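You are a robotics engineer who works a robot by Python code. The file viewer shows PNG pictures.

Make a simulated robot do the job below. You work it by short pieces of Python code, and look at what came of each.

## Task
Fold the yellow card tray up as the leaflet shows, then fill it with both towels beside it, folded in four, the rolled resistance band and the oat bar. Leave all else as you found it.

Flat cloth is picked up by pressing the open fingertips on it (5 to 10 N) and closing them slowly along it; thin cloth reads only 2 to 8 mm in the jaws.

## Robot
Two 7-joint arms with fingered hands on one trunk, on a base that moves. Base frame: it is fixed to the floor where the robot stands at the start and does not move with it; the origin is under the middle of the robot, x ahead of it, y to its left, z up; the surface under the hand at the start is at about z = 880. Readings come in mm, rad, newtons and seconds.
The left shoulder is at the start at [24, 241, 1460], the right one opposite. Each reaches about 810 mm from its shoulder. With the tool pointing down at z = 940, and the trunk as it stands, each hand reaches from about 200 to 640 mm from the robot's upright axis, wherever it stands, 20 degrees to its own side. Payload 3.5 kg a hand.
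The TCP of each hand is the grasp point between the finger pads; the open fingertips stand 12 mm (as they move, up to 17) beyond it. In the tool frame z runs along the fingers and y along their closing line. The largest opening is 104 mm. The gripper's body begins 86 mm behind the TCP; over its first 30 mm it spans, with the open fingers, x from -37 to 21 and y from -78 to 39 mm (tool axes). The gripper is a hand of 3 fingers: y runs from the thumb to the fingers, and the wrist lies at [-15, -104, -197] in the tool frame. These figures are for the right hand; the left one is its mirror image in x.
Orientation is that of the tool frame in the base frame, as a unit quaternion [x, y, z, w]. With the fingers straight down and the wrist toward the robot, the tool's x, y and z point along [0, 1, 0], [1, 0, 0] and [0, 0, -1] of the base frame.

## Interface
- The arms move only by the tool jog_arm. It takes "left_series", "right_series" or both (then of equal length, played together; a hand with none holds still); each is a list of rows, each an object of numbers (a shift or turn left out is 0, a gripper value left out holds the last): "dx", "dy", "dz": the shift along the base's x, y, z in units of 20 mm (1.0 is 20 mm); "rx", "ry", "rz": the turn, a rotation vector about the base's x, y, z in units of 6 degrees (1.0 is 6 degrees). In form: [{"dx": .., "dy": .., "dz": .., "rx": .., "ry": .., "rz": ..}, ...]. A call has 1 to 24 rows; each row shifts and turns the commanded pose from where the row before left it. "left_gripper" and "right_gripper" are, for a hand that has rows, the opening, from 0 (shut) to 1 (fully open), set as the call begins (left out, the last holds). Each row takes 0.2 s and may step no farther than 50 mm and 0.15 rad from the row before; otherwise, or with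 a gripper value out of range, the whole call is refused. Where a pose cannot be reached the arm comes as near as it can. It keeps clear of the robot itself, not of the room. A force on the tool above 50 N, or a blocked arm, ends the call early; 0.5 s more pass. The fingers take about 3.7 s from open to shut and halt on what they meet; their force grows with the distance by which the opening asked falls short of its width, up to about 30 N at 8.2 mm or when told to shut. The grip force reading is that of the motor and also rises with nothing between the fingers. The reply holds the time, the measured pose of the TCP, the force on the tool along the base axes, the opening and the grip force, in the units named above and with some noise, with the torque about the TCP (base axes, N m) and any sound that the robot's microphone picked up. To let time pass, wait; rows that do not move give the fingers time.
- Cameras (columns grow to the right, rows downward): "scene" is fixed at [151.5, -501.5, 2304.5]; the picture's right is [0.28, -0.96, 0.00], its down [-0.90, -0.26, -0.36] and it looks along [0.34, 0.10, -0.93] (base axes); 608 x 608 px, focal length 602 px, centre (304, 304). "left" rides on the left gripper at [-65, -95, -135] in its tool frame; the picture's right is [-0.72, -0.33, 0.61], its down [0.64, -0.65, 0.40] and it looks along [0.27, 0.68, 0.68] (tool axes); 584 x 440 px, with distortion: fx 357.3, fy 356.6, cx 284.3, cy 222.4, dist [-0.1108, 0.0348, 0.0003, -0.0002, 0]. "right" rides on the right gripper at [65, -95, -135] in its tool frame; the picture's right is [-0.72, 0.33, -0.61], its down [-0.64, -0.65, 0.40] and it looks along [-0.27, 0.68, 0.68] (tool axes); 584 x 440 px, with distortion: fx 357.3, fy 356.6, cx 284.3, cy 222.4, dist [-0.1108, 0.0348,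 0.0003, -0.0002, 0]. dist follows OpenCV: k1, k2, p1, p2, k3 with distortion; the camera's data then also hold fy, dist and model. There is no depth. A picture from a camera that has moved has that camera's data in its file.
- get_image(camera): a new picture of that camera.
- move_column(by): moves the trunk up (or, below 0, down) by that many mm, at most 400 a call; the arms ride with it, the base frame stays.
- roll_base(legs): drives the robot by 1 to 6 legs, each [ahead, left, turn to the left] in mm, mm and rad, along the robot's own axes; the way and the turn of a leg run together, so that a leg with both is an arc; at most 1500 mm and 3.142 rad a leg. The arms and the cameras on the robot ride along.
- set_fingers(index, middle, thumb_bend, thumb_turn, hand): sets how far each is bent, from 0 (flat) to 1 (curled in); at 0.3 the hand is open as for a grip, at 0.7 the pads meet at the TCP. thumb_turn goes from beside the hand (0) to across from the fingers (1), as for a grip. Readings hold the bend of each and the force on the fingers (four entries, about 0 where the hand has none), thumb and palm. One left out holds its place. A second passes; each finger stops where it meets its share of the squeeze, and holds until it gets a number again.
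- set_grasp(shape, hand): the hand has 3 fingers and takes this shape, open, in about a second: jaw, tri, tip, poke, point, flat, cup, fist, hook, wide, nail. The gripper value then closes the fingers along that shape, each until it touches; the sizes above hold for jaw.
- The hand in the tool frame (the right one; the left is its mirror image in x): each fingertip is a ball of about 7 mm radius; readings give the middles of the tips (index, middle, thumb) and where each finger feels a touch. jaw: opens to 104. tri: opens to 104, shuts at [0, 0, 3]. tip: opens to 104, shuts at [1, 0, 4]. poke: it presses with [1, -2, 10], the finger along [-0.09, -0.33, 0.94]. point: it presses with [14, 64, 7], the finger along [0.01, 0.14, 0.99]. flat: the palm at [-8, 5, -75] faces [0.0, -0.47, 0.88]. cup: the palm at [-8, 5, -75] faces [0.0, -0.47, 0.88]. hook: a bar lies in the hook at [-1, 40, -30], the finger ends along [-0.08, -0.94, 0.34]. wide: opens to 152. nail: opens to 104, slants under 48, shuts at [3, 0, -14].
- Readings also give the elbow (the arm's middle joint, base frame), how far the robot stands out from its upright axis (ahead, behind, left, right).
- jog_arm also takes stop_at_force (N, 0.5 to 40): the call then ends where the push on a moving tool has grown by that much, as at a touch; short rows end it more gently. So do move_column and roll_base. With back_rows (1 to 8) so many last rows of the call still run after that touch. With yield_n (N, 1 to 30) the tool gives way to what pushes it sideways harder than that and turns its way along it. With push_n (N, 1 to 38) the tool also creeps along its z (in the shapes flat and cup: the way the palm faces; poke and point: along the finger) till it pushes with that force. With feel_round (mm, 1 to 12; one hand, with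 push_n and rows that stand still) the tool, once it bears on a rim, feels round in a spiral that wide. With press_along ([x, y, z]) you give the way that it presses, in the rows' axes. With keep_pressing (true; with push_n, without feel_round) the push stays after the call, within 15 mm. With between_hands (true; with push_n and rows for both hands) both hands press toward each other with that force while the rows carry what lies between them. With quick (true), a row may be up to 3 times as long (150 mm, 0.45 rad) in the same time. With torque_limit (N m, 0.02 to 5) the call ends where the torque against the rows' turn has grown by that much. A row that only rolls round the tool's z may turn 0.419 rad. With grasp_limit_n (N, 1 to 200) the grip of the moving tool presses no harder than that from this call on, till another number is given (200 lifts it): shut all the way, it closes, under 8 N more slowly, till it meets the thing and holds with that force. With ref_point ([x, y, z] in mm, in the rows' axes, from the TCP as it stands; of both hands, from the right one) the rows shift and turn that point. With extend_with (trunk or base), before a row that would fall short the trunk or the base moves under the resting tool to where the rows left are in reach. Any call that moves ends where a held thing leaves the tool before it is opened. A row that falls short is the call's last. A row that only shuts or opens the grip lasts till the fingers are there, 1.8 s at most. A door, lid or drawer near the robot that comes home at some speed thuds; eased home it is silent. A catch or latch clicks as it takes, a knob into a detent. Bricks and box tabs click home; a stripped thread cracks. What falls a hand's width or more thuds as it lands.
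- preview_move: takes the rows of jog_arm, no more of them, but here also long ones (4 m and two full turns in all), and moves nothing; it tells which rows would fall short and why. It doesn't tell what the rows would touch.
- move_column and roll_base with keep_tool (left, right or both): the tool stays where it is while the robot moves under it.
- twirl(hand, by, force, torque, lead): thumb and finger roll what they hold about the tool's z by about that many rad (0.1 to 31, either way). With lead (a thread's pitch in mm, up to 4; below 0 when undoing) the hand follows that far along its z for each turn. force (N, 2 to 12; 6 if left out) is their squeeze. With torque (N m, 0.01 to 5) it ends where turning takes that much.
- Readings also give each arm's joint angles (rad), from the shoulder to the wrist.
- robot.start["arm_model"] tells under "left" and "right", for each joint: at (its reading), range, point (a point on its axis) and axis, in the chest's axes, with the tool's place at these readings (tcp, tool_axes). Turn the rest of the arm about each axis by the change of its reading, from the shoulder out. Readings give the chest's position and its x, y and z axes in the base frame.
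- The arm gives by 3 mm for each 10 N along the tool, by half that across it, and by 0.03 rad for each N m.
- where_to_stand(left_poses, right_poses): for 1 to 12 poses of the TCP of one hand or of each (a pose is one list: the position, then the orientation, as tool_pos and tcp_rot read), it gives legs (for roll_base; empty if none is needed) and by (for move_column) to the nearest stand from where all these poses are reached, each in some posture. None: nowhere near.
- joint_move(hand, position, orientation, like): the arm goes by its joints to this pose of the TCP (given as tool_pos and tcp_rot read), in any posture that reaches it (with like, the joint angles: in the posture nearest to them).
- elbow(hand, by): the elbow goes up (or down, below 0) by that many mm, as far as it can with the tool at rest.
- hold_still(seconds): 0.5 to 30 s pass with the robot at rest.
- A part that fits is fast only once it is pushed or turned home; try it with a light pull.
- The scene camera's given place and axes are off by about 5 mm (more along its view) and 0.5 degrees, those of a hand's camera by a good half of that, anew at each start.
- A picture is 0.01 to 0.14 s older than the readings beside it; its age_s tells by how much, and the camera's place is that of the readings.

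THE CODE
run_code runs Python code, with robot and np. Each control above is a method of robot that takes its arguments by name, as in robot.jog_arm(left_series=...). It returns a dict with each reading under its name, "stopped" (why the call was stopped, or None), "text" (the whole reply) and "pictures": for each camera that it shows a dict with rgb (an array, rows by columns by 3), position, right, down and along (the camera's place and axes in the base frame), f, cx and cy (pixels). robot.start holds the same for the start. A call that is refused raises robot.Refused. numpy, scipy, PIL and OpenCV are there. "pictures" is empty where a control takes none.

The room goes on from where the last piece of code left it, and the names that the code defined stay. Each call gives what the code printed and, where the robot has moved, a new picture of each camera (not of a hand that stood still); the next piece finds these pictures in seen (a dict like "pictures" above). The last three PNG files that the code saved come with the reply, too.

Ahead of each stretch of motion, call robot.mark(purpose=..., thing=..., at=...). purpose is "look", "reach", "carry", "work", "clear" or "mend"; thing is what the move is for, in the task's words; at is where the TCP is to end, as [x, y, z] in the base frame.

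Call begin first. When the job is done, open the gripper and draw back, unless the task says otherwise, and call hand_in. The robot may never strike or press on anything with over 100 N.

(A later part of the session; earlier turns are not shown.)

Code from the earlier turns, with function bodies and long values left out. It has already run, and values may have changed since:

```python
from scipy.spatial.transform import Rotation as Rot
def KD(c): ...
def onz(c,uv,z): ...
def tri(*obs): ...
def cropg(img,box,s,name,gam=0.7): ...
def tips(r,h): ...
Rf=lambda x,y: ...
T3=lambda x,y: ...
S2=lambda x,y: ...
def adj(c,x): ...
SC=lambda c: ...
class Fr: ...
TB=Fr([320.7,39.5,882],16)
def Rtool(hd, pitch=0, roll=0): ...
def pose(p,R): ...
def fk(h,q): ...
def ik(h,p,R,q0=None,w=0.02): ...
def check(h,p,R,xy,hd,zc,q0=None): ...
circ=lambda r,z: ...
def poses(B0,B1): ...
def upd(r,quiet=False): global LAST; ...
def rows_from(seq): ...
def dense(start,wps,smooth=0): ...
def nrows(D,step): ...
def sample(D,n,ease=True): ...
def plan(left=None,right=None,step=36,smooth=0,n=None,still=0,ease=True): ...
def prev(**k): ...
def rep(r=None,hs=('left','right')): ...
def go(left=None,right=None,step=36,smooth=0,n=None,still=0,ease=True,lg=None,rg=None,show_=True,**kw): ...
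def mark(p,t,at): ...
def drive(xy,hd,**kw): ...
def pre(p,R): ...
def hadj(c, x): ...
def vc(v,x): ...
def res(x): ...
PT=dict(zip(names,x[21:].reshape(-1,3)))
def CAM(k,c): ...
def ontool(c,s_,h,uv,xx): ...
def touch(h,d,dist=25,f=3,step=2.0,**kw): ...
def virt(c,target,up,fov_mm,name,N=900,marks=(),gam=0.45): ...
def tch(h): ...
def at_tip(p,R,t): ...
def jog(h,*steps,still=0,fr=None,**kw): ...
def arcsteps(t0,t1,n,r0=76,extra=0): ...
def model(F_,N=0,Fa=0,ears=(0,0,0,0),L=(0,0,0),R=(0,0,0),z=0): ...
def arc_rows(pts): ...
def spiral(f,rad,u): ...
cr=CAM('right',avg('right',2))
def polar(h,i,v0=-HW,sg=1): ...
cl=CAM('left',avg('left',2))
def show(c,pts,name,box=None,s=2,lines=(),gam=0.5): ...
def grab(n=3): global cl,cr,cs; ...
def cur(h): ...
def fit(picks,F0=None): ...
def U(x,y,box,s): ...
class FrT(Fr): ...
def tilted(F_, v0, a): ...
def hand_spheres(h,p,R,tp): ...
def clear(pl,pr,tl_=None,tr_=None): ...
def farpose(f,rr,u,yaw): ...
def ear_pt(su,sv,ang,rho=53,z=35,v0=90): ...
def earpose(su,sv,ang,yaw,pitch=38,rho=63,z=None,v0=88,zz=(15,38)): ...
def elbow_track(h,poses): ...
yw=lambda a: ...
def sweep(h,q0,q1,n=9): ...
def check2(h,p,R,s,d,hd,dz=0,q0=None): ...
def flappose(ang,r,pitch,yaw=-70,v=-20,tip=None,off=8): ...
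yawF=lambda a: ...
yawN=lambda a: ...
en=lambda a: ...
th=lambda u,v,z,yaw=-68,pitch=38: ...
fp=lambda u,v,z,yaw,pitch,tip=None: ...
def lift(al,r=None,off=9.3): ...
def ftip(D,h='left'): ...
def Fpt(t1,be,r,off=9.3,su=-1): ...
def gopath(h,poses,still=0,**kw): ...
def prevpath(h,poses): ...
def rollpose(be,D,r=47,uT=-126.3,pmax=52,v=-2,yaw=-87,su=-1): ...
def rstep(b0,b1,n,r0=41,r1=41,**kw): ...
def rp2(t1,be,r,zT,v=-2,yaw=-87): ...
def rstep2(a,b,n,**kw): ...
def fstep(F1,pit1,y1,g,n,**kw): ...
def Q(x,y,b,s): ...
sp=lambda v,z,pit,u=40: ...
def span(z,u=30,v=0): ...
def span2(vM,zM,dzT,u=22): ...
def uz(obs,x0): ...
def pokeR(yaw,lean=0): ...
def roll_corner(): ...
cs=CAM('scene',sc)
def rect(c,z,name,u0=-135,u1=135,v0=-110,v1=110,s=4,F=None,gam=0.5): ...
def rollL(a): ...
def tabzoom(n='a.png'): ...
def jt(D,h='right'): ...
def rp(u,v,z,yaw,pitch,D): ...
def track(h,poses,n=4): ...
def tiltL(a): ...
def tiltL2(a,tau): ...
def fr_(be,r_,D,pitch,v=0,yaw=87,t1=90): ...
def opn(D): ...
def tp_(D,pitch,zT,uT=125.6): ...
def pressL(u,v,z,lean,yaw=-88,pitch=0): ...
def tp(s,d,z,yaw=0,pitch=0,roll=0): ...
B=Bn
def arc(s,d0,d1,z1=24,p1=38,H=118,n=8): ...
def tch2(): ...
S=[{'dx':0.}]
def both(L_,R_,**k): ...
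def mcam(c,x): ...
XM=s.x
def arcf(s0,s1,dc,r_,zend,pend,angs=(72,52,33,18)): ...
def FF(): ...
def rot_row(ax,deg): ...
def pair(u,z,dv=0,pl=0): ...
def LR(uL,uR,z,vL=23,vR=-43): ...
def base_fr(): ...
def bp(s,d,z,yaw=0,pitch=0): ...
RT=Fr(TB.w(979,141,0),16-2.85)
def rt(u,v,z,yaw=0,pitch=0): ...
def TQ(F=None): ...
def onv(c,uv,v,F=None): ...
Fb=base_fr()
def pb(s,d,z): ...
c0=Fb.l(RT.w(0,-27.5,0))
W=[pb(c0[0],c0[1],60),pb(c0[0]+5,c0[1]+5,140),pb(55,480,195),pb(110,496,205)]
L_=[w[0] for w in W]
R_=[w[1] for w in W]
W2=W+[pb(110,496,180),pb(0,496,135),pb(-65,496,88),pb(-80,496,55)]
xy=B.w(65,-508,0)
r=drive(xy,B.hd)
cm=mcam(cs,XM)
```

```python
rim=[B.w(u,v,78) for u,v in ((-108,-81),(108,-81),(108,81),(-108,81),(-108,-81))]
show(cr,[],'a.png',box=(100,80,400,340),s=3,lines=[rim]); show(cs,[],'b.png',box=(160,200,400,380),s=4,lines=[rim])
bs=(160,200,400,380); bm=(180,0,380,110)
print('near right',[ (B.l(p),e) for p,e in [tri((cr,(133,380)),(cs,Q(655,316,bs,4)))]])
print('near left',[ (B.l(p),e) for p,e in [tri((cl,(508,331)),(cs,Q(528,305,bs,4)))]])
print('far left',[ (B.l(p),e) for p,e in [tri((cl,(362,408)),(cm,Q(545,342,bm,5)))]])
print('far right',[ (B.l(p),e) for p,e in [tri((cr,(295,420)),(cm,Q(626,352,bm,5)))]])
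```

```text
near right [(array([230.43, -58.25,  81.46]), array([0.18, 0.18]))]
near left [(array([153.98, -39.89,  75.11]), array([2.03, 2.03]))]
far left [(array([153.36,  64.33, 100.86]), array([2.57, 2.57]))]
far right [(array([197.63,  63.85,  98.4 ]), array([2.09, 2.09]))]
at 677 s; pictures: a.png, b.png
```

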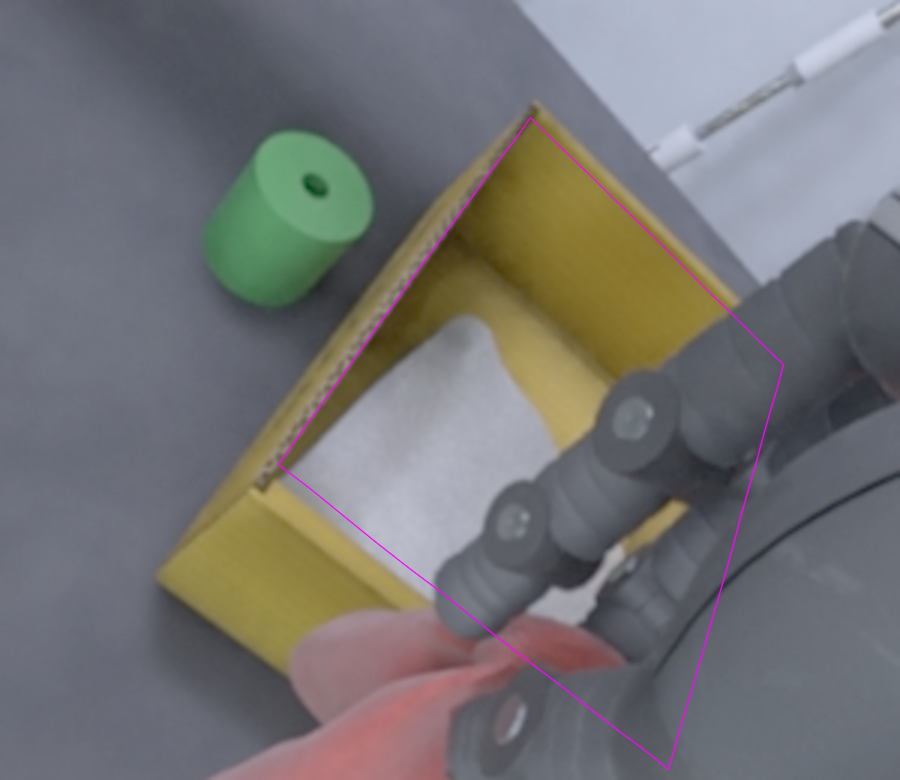

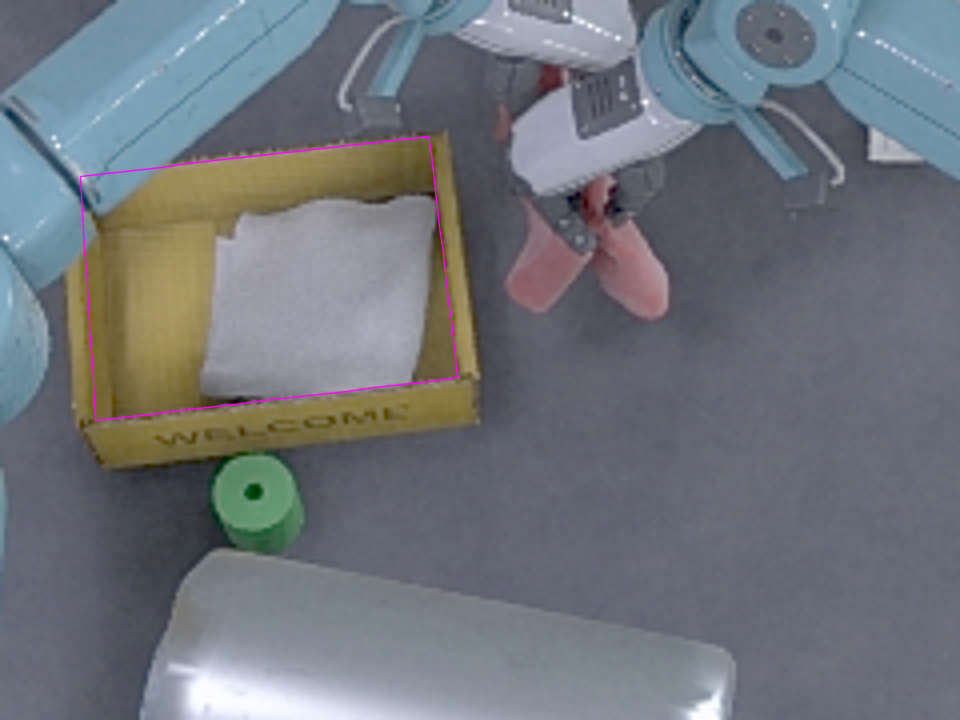

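```python
def pr(u,z,dv=0,pl=0): return (B.w(u-0.5,21+dv,z),Rtool(B.hd-90,pl)),(B.w(u+0.5,-45+dv,z),Rtool(B.hd+90,-pl))
W=[pr(186,172),pr(165,160),pr(120,150),pr(70,130),pr(38,112)]
L_=[w[0] for w in W]; R_=[w[1] for w in W]
prev(left=L_,right=R_,step=16,smooth=1)
r=go(left=L_,right=R_,step=16,smooth=1,still=1)
grab(3)
show(cs,[],'a.png',box=(160,200,400,380),s=4); show(cs,[],'b.png',box=(180,0,380,110),s=5)
```

```text
preview 15 every row is in reach
left fingertips at the last pose, as now bent (base frame): [[694.0, -196.0, 989.0], [711.0, -188.0, 990.0], [692.0, -174.0, 990.0]]
right fingertips at the last pose, as now bent (base frame): [[627.0, -219.0, 990.0], [648.0, -206.0, 988.0], [647.0, -230.0, 990.0]]
  > left joints allow a turn about the tool's z of: [0.873, -1.571]
  > right joints allow a turn about the tool's z of: [2.793, -1.396]
left t 681.7 pos [ 36.99  21.14 112.  ] F [ 1.23 -1.18 -0.5 ] gap 0.0 grip 14.5 ff [0.0, 0.0, 0.1, 0.0, 0.0, 0.0] elb [ 45.83  81.84 335.  ]
right t 681.7 pos [ 38.05 -44.56 112.2 ] F [-0.76  1.52  1.1 ] gap 0.0 grip 15.4 ff [0.1, 0.0, 0.0, 0.1, 0.1, 0.1] elb [692.88 161.58 294.  ]
at 682 s; pictures: scene, right, left, a.png, b.png
```

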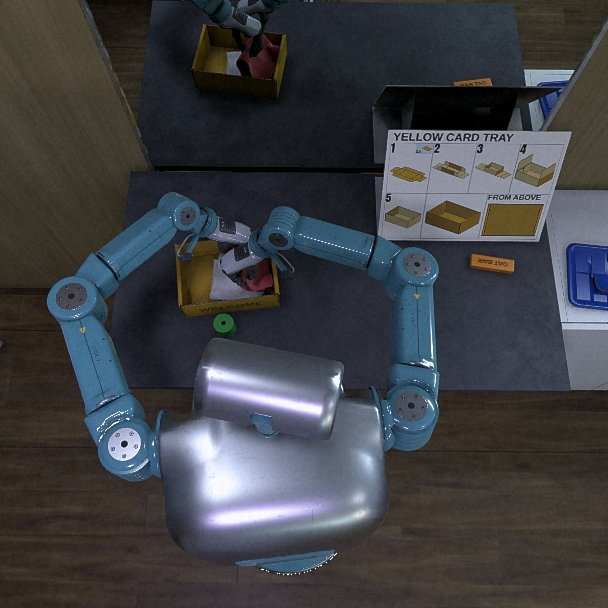

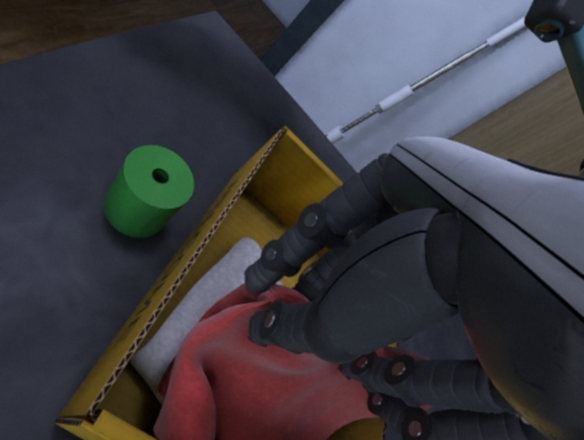

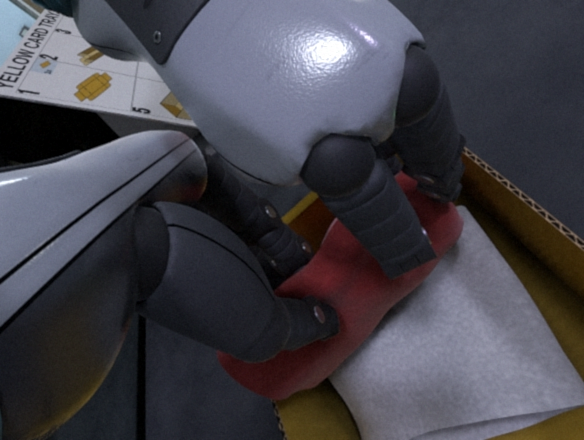

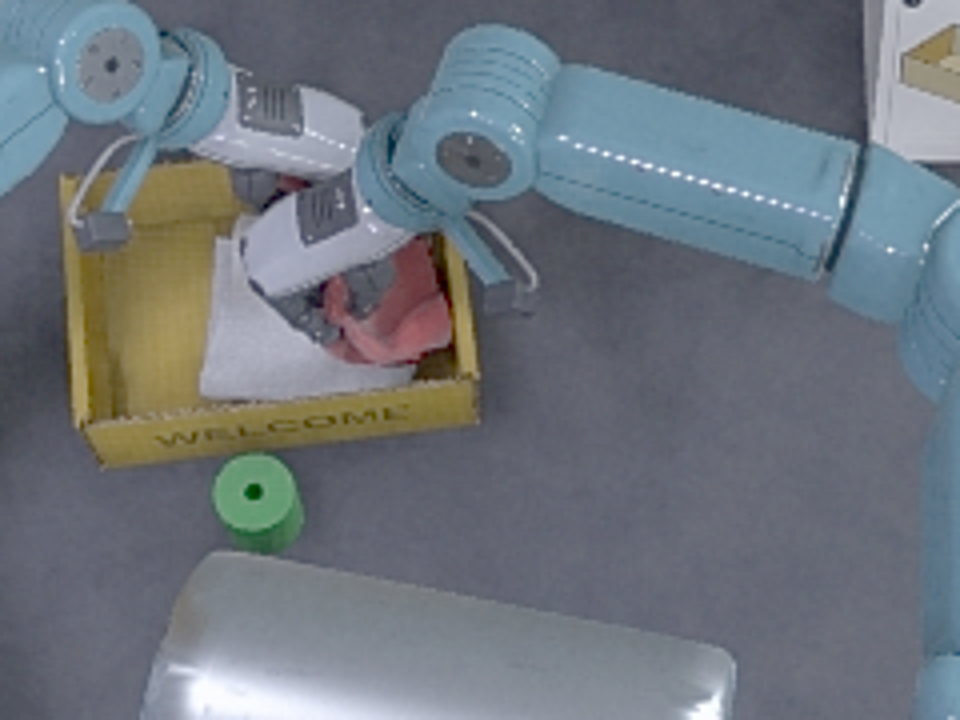

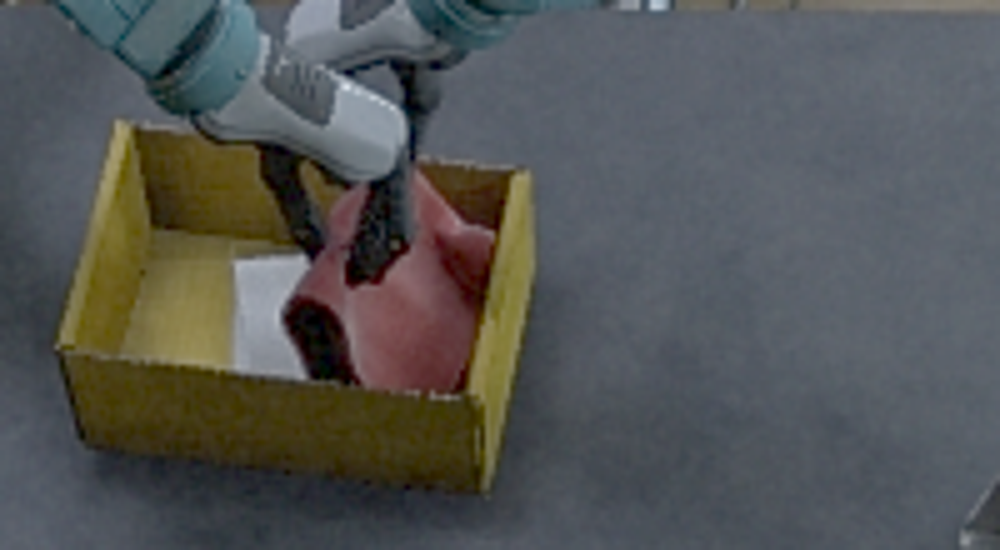

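```python
W=[pr(17,94),pr(0,74),pr(-8,56)]
L_=[w[0] for w in W]; R_=[w[1] for w in W]
r=go(left=L_,right=R_,step=12,smooth=1,still=1)
grab(3)
show(cs,[],'a.png',box=(160,200,400,380),s=4); show(cs,[],'b.png',box=(180,0,380,110),s=5)
```

```text
> left joints allow a turn about the tool's z of: [0.873, -0.524]
  > right joints allow a turn about the tool's z of: [2.618, -0.873]
left t 683.7 pos [-8.6  20.99 56.6 ] F [ 1.17 -0.83  0.1 ] gap 0.0 grip 15.2 ff [0.1, 0.1, 0.1, 0.1, 0.1, 0.1] elb [ 22.19  64.69 304.  ]
right t 683.7 pos [ -8.1  -45.01  56.  ] F [-0.86  1.03  1.6 ] gap 0.0 grip 15.1 ff [0.0, 0.1, 0.1, 0.0, 0.0, 0.0] elb [647.82 156.81 268.  ]
at 684 s; pictures: scene, right, left, a.png, b.png
```

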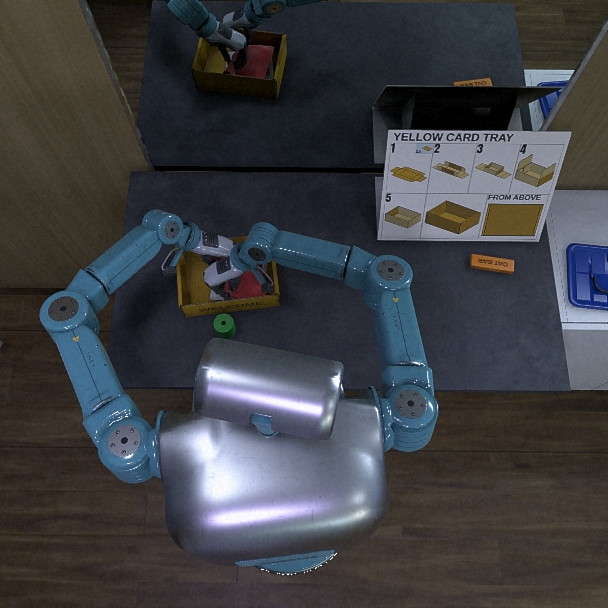

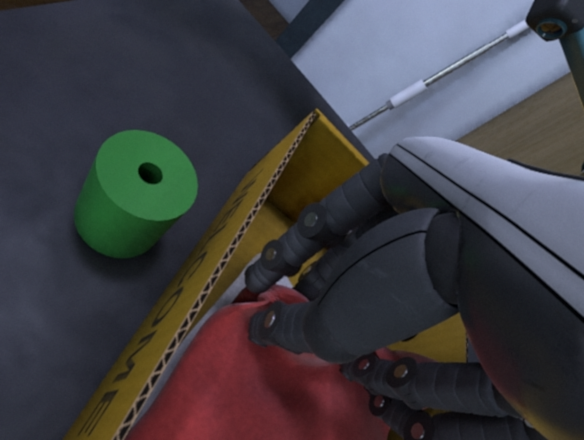

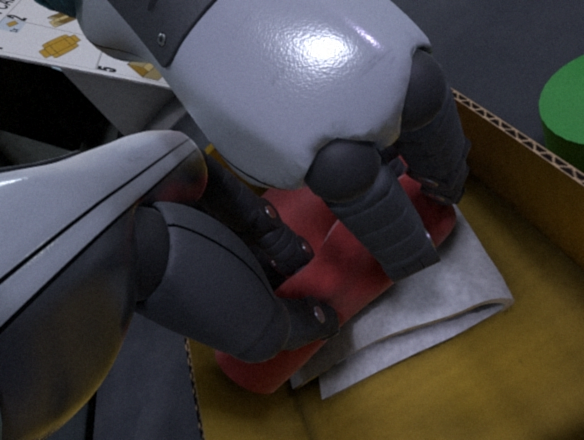

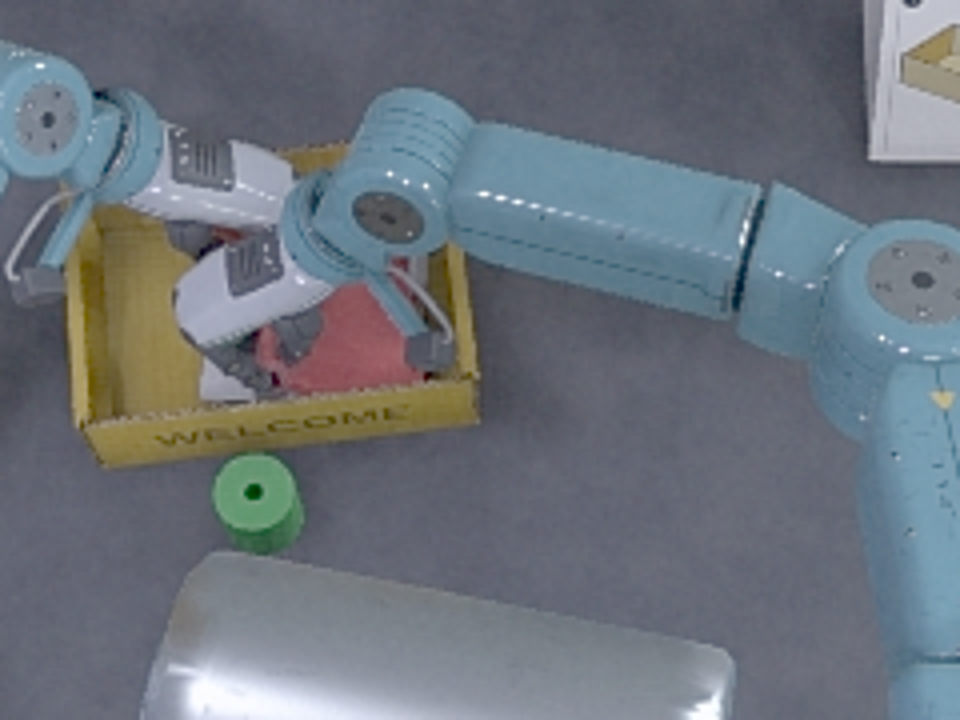

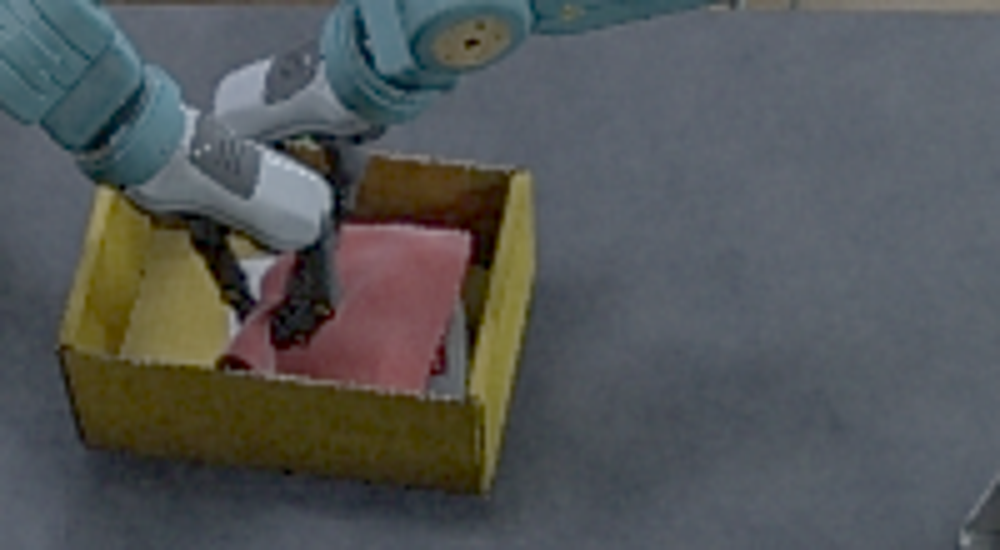

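```python
mark('clear','red towel',B.w(-18,-12,130))
w=pr(-18,58)
r=go(left=[w[0]],right=[w[1]],n=8,still=3,lg=62/152,rg=62/104,ease=False)
grab(3)
show(cs,[],'a.png',box=(160,200,400,380),s=4); show(cs,[],'b.png',box=(180,0,380,110),s=5)
```

```text
> left joints allow a turn about the tool's z of: [1.047, -0.524]
  > right joints allow a turn about the tool's z of: [2.443, -0.873]
left t 686.5 pos [-17.14  20.64  57.4 ] F [-0.68  0.19  0.2 ] gap 61.9 grip 0.2 ff [0.0, 0.0, 0.0, 0.0, 0.0, 0.0] elb [ 17.24  61.95 308.  ]
right t 686.5 pos [-16.93 -45.78  57.8 ] F [0.53 0.21 0.1 ] gap 61.6 grip 0.0 ff [0.0, 0.0, 0.1, 0.0, 0.0, 0.0] elb [640.54 156.82 268.  ]
at 687 s; pictures: scene, right, left, a.png, b.png
```

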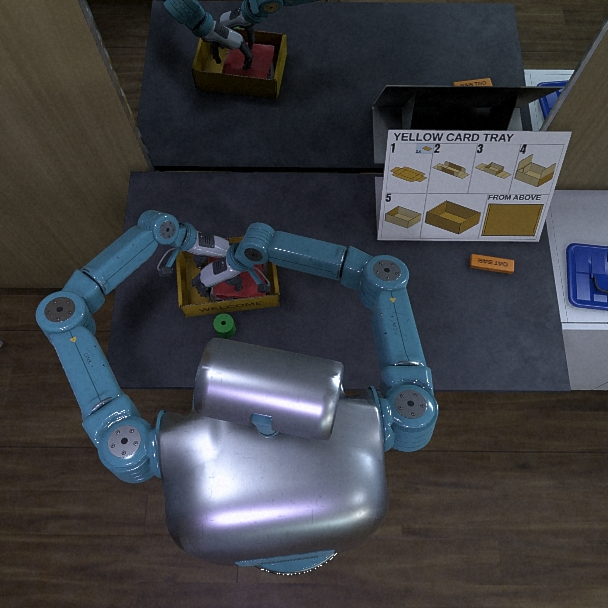

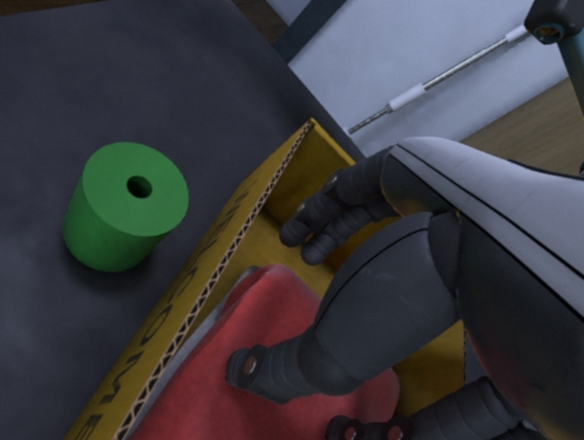

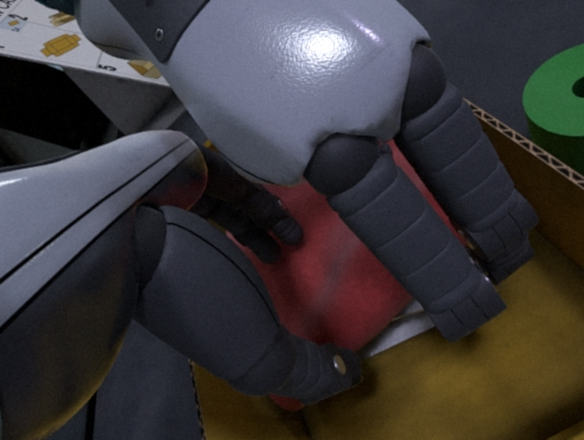

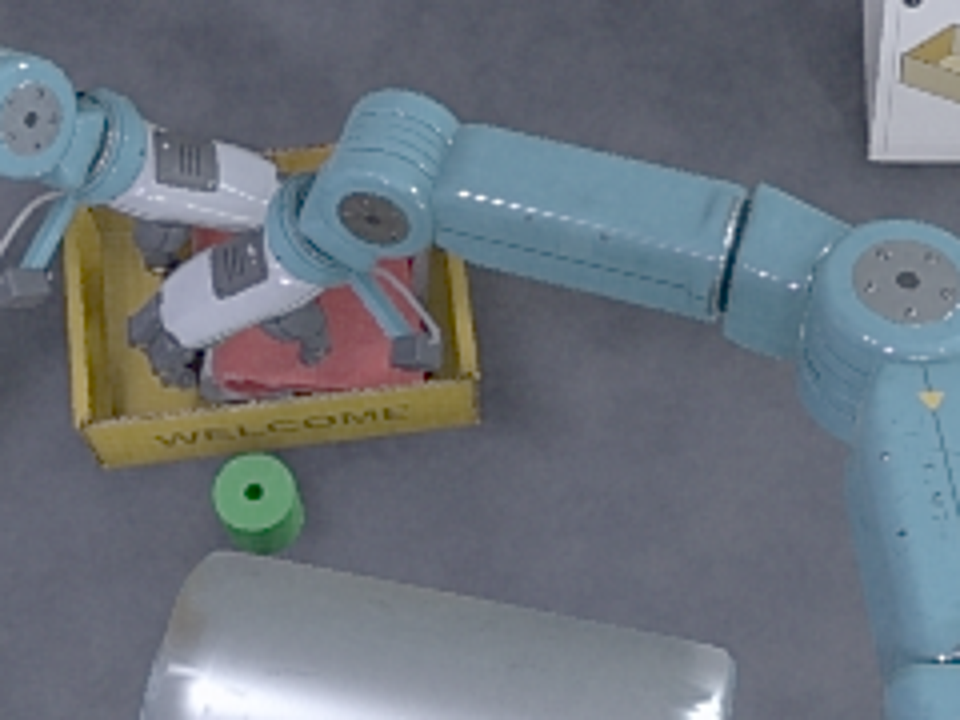

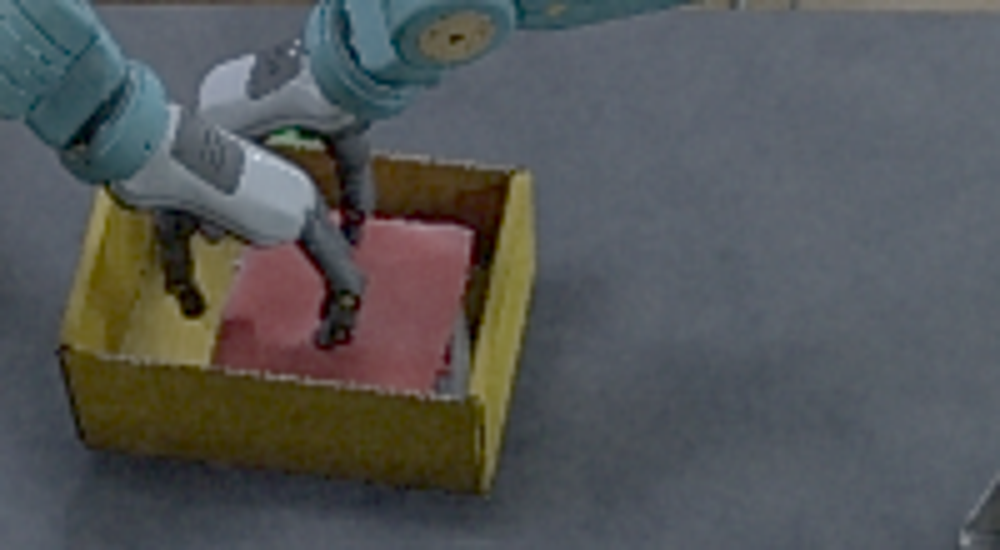

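```python
p,e=tri((cr,(140,186.5)),(cs,Q(254,491,(160,200,400,380),4))); print('band top',B.l(p),e,B.l(PT['band top']))
bc=B.l(p)
circ=lambda c,z,r_=24:[B.w(c[0]+r_*np.cos(a),c[1]+r_*np.sin(a),z) for a in np.linspace(0,2*np.pi,25)]
show(cr,[],'a.png',box=(40,120,220,290),s=5,lines=[circ(bc,bc[2]),circ(bc,-2)])
rect(cs,18,'b.png',870,1060,260,400,s=5,F=TB); rect(mcam(cs,XM),18,'c.png',870,1060,260,400,s=5,F=TB)
Fb=base_fr(); print(Fb.l(TB.w(962,322,0)), Fb.l(p), {k:TB.l(v).round(0) for k,v in PT.items()})
```

```text
band top [ -20.79 -126.85   47.17] [0.31 0.31] [ -21.13 -128.16   50.4 ]
[591.87 473.85   0.  ] [-101.73  376.17   47.17] {'base LF': array([133., 410.,   3.]), 'base LN': array([184., 250.,   3.]), 'base RF': array([355., 480.,   3.]), 'base RN': array([406., 322.,   3.]), 'Lend F': array([-19., 352.,   4.]), 'Lend N': array([ 27., 208.,   3.]), 'ear LF tip': array([ 44., 442.,   3.]), 'ear LN tip': array([130., 172.,   4.]), 'ear RF': array([409., 559.,   3.]), 'ear RN': array([495., 289.,   3.]), 'wall LN': array([208., 178.,   2.]), 'wall RN': array([428., 249.,   3.]), 'wall LF': array([111., 483.,   1.]), 'wall RF': array([332., 552.,   2.]), 'band top': array([284., 145.,  50.]), 'Rend F': array([511., 523.,   4.]), 'Rend N': array([557., 379.,   4.]), 'slotRN': array([389., 358.,   3.]), 'slotRF': array([362., 440.,   3.]), 'slotLN': array([176., 290.,   3.]), 'slotLF': array([150., 373.,   3.]), 'table FL': array([-2.,  4., -8.]), 'leaf TL': array([668., 539., 266.]), 'leaf BL': array([669., 389.,   4.])}
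at 687 s; pictures: a.png, b.png, c.png
```

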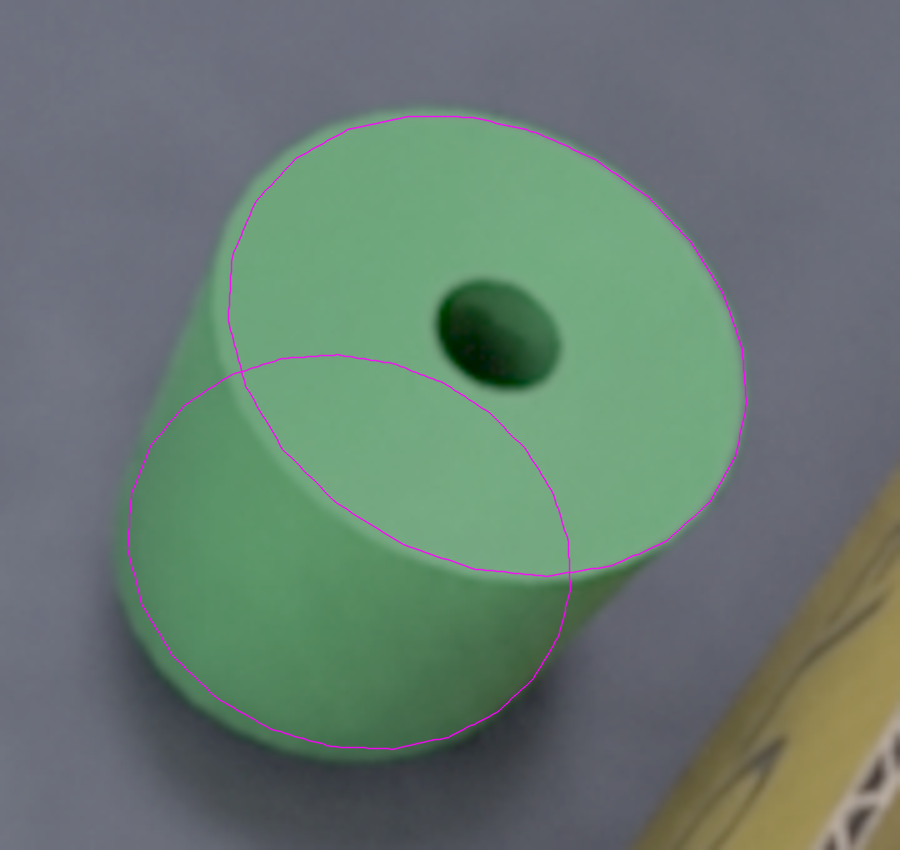

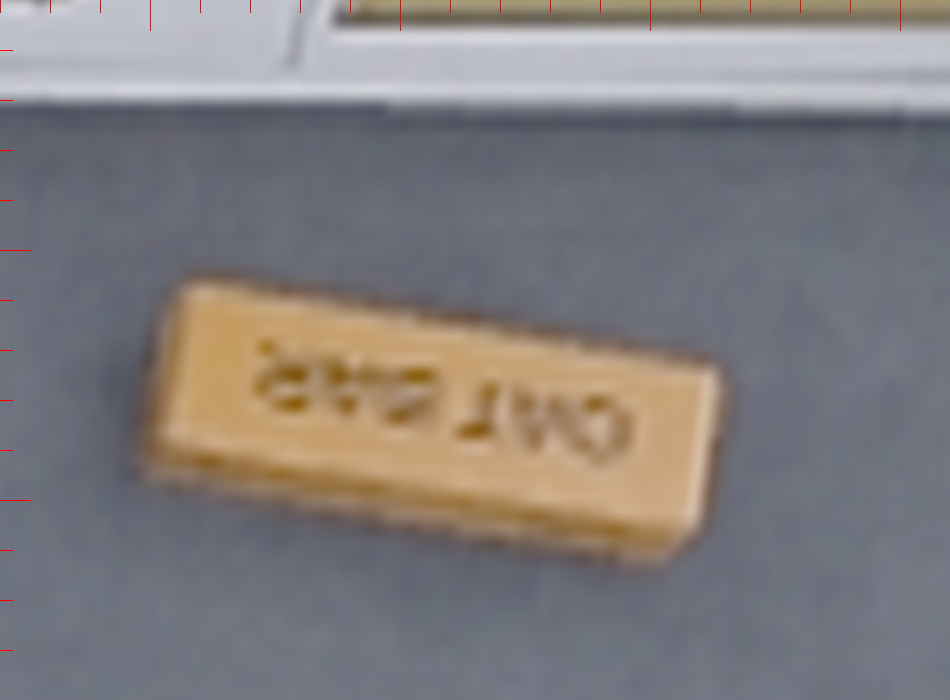

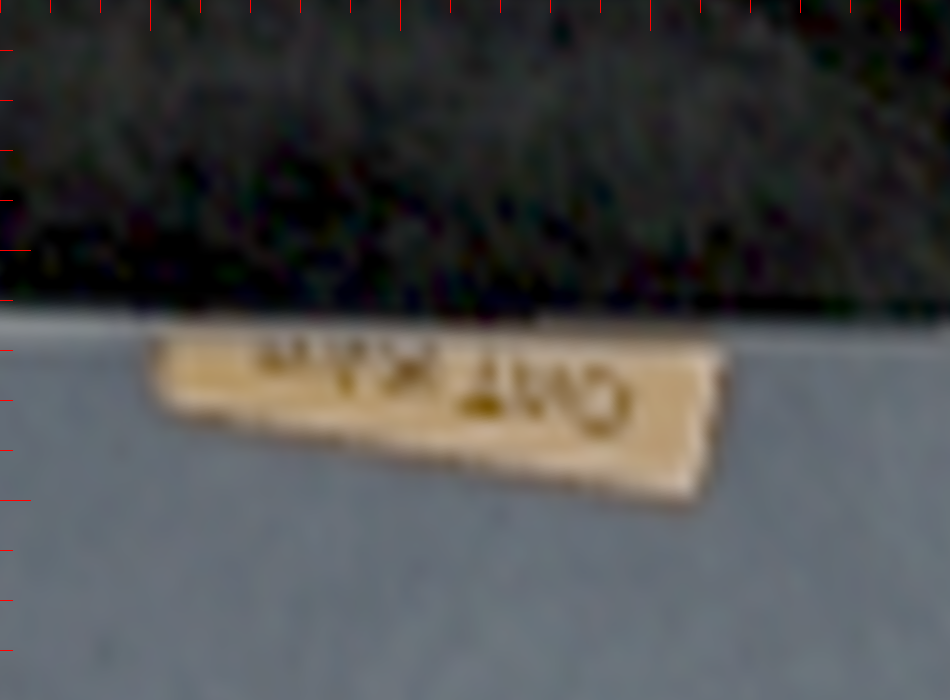

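```python
def bt(u,v,z,yaw=0,pitch=0,roll=0): return (B.w(u,v,z),Rtool(B.hd+yaw,pitch,roll))
OB=Fr(TB.w(958.5,320.5,0),16-9.3)
def ob(u,v,z,yaw=0,pitch=0,roll=0): return (OB.w(u,v,z),Rtool(OB.hd+yaw,pitch,roll))
L1=[bt(-18,21,125,-90)]; R1=[bt(-14,-46,125,90)]
L2=[bt(-30,10,135,-90),bt(-35,-60,135,-86),bt(-22,-124,105,-80)]
R2=[bt(60,-55,150,85),bt(260,-90,170,50),ob(-100,-60,140,12),ob(0,-5,85,0)]
prev(left=L1+L2,right=R1+R2,n=24,smooth=2)
prev(right=R1+R2+[ob(0,0,10)],n=24,smooth=1)
print(robot.where_to_stand(right_poses=[list(OB.w(0,0,10))+list(Rot.from_matrix(ob(0,0,0)[1]).as_quat())])['text'])
```

```text
preview 24 every row is in reach
left fingertips at the last pose, as now bent (base frame): [[557.0, -226.0, 983.0], [571.0, -217.0, 983.0], [520.0, -159.0, 984.0]]
right fingertips at the last pose, as now bent (base frame): [[925.0, -784.0, 964.0], [927.0, -800.0, 964.0], [849.0, -799.0, 965.0]]
preview 24 every row is in reach
right fingertips at the last pose, as now bent (base frame): [[930.0, -783.0, 888.0], [932.0, -800.0, 888.0], [854.0, -798.0, 889.0]]
legs: []
by: -100.0
at 687 s; pictures: scene
```

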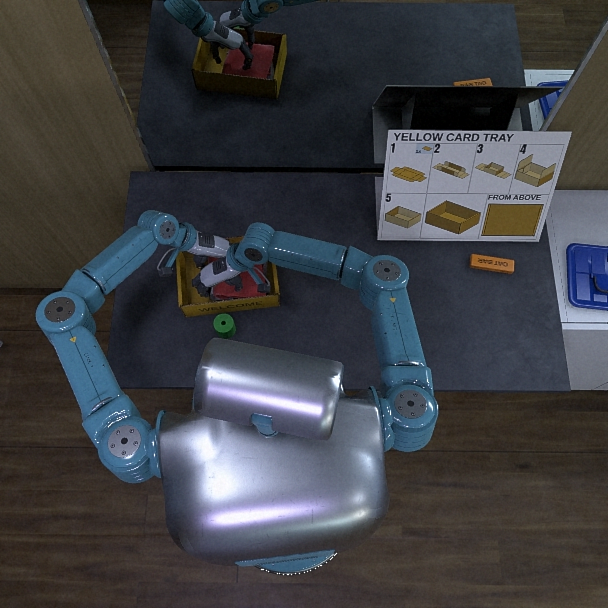

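```python
def two(L1,L2,R1,R2,n1,n2):
    SL=sample(dense(cur('left'),L1,0),n1,False)[:-1]+sample(dense(L1[-1],L2,2),n2,True)
    SR=sample(dense(cur('right'),R1,0),n1,False)[:-1]+sample(dense(R1[-1],R2,2),n2,True)
    return SL,SR
L1=[bt(-18,21,115,-90)]; R1=[bt(-17,-46,115,90)]
L2=[bt(-30,22,130,-90),bt(-45,0,135,-88),bt(-35,-70,135,-85),bt(-22,-125,100,-80)]
SL,SR=two(L1,L2,R1,R2,3,21)
print([clear(a,b)[0] for a,b in zip(SL,SR)])
rl,rr=rows_from(SL),rows_from(SR)
print(max(np.linalg.norm([r_['dx'],r_['dy'],r_['dz']])*20 for r_ in rr), max(np.linalg.norm([r_['rx'],r_['ry'],r_['rz']])*6 for r_ in rr), len(rr))
print(robot.preview_move(left_series=rl,right_series=rr)['text'][:200])
```

```text
[np.float64(9.1), np.float64(9.3), np.float64(9.4), np.float64(9.5), np.float64(17.1), np.float64(28.0), np.float64(34.2), np.float64(51.4), np.float64(83.9), np.float64(117.9), np.float64(149.3), np.float64(183.0), np.float64(217.2), np.float64(252.3), np.float64(289.1), np.float64(327.2), np.float64(366.1), np.float64(399.3), np.float64(416.4), np.float64(434.7), np.float64(454.3), np.float64(474.0), np.float64(495.1), np.float64(517.8), np.float64(529.6)]
36.111237199006595 6.463331866891892 24
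every row is in reach
left fingertips at the last pose, as now bent (base frame): [[556.0, -226.0, 978.0], [570.0, -217.0, 978.0], [519.0, -158.0, 979.0]]
right fingertips at the last pose, as now ben
at 687 s; pictures: scene
```

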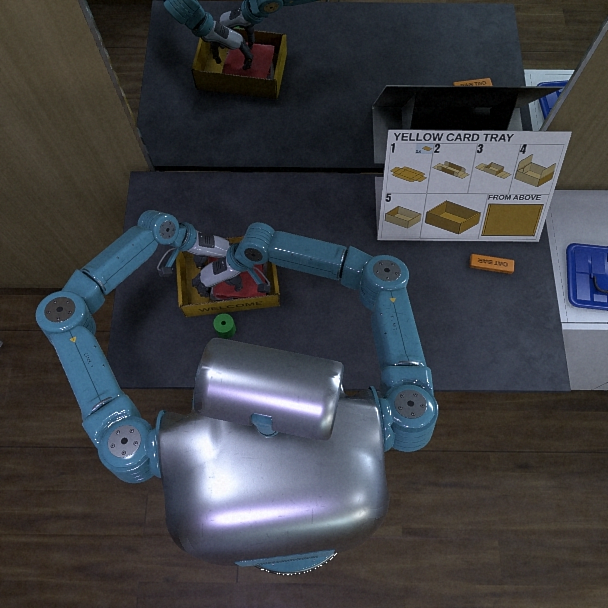

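```python
mark('reach','rolled resistance band',B.w(-20.5,-127.3,32))
r=upd(robot.jog_arm(left_series=rl,right_series=rr,left_gripper=74/152)); rep(r)
grab(4); cm=mcam(cs,XM)
rect(cs,35,'a.png'); rect(cm,35,'b.png'); rect(cr,16,'c.png',-90,90,-70,80,s=5,F=OB);
```

```text
> left joints allow a turn about the tool's z of: [3.142, -2.618]
  > right joints allow a turn about the tool's z of: [2.269, -1.222]
left t 691.9 pos [ -22.42 -125.41  100.7 ] F [-0.62 -0.17  0.2 ] gap 73.4 grip 0.2 ff [0.1, 0.0, 0.0, 0.0, 0.1, 0.0] elb [-60.84  -7.21 347.  ]
right t 691.9 pos [668.65 -44.75  85.2 ] F [-0.28  0.12  0.6 ] gap 61.6 grip 0.1 ff [0.0, 0.0, 0.0, 0.1, 0.0, 0.1] elb [953.1  -62.84 347.1 ]
at 692 s; pictures: scene, right, left, a.png, b.png, c.png
```

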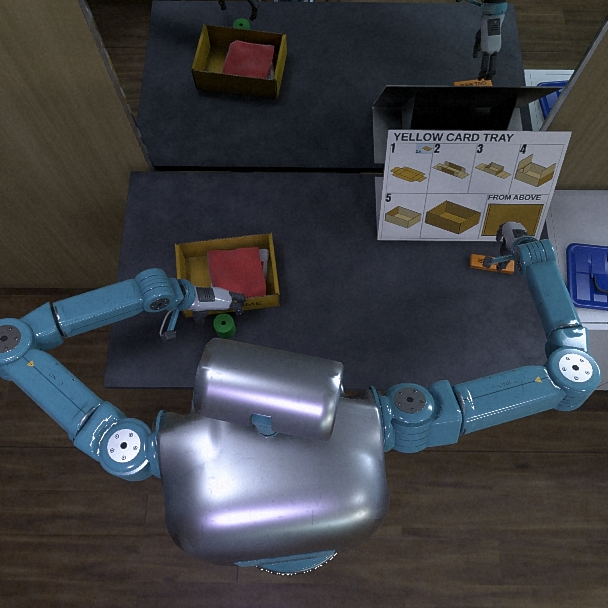

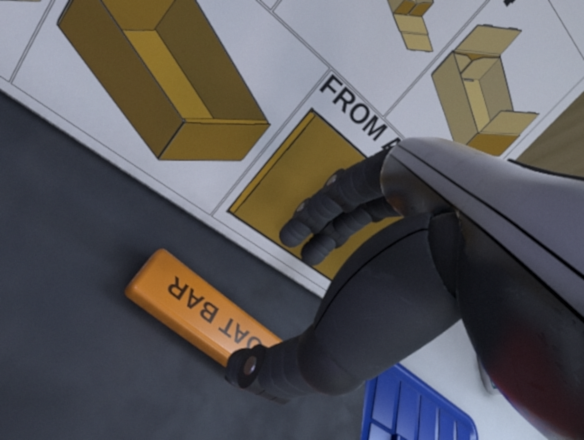

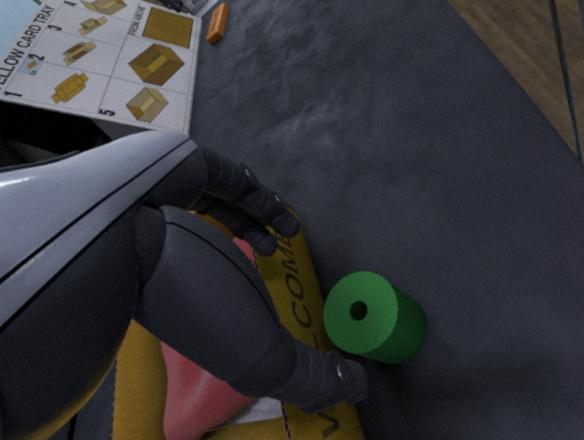

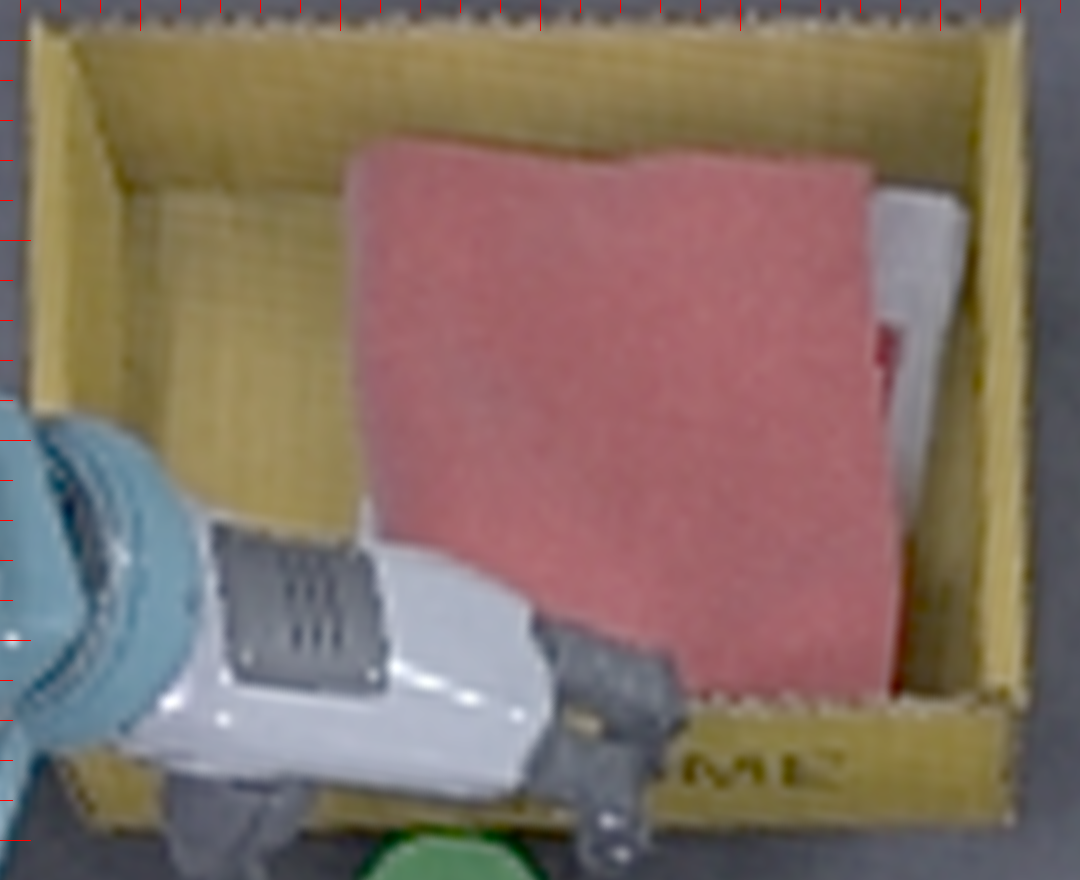

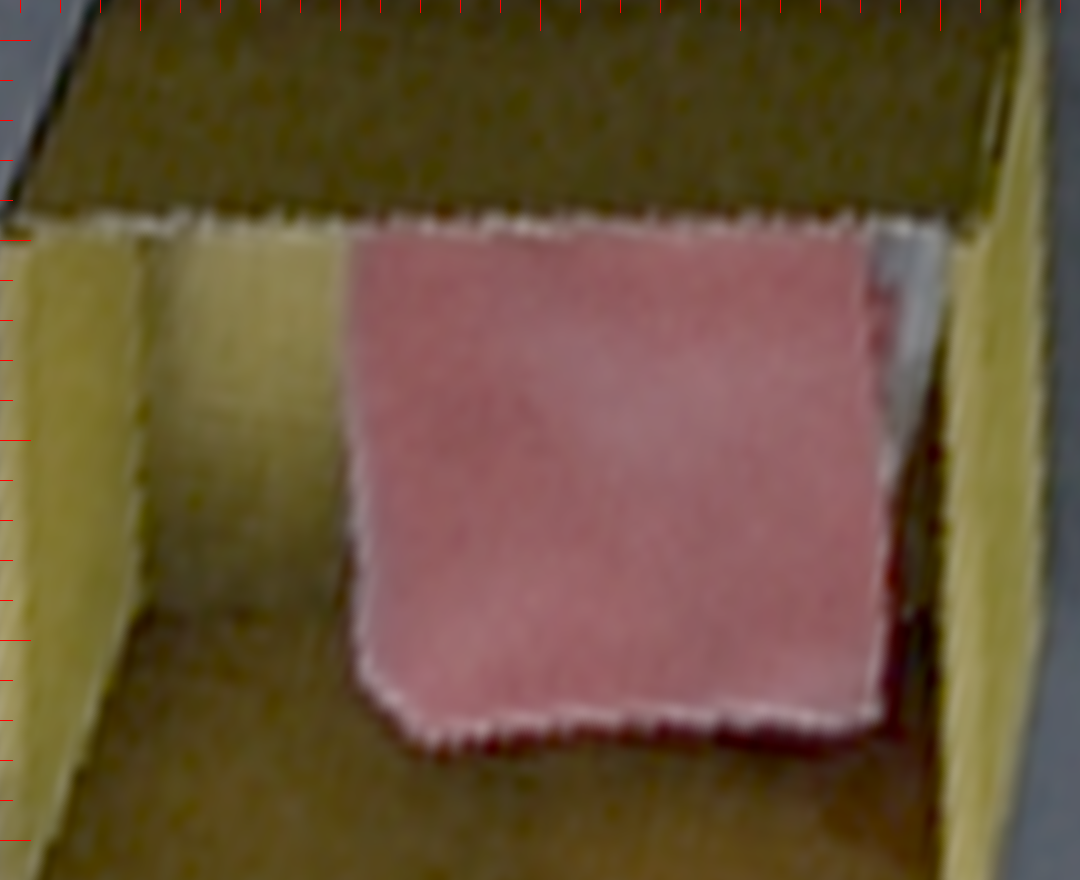

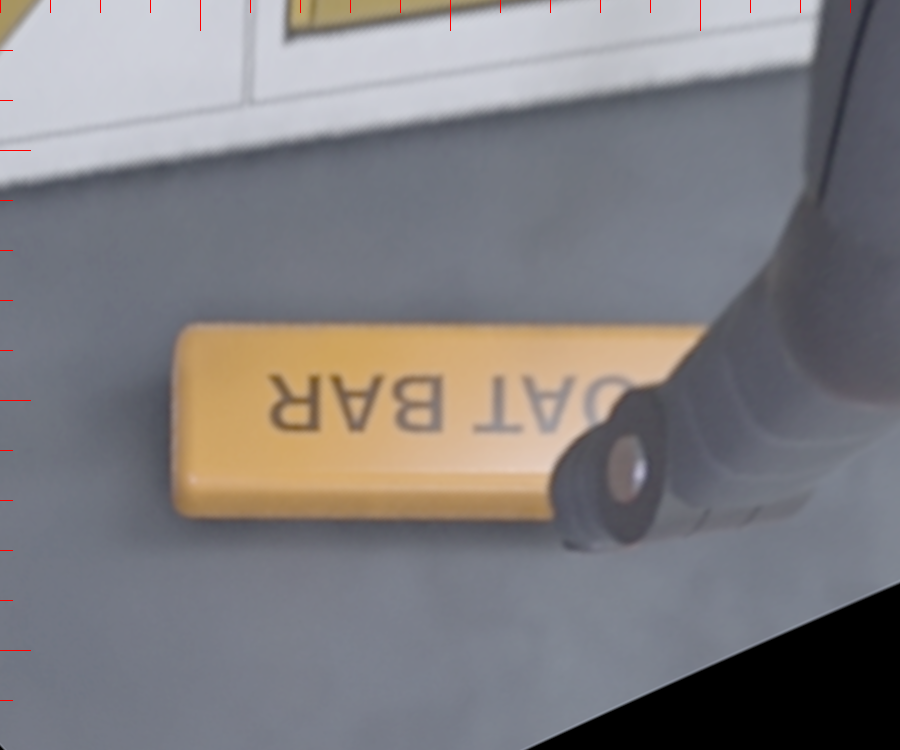

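```python
rect(cs,1,'a.png',-135,0,-110,110,s=4); rect(cs,78,'b.png',-135,135,-110,110,s=4)
p,e=tri((cl,(359,310.5)),(cs,Q(254,491,(160,200,400,380),4))); print('band top',B.l(p),e, B.l(onz(cl,(359,310.5),882+48)))
show(cl,[],'c.png',box=(100,180,450,440),s=3,lines=[circ([-20.5,-127.3],48,25),[B.w(u,v,78) for u,v in ((-108,-81),(108,-81),(108,81),(-108,81),(-108,-81))]])
```

```text
band top [ -20.84 -127.49   47.87] [0.62 0.62] [ -20.95 -128.21   48.  ]
at 692 s; pictures: a.png, b.png, c.png
```

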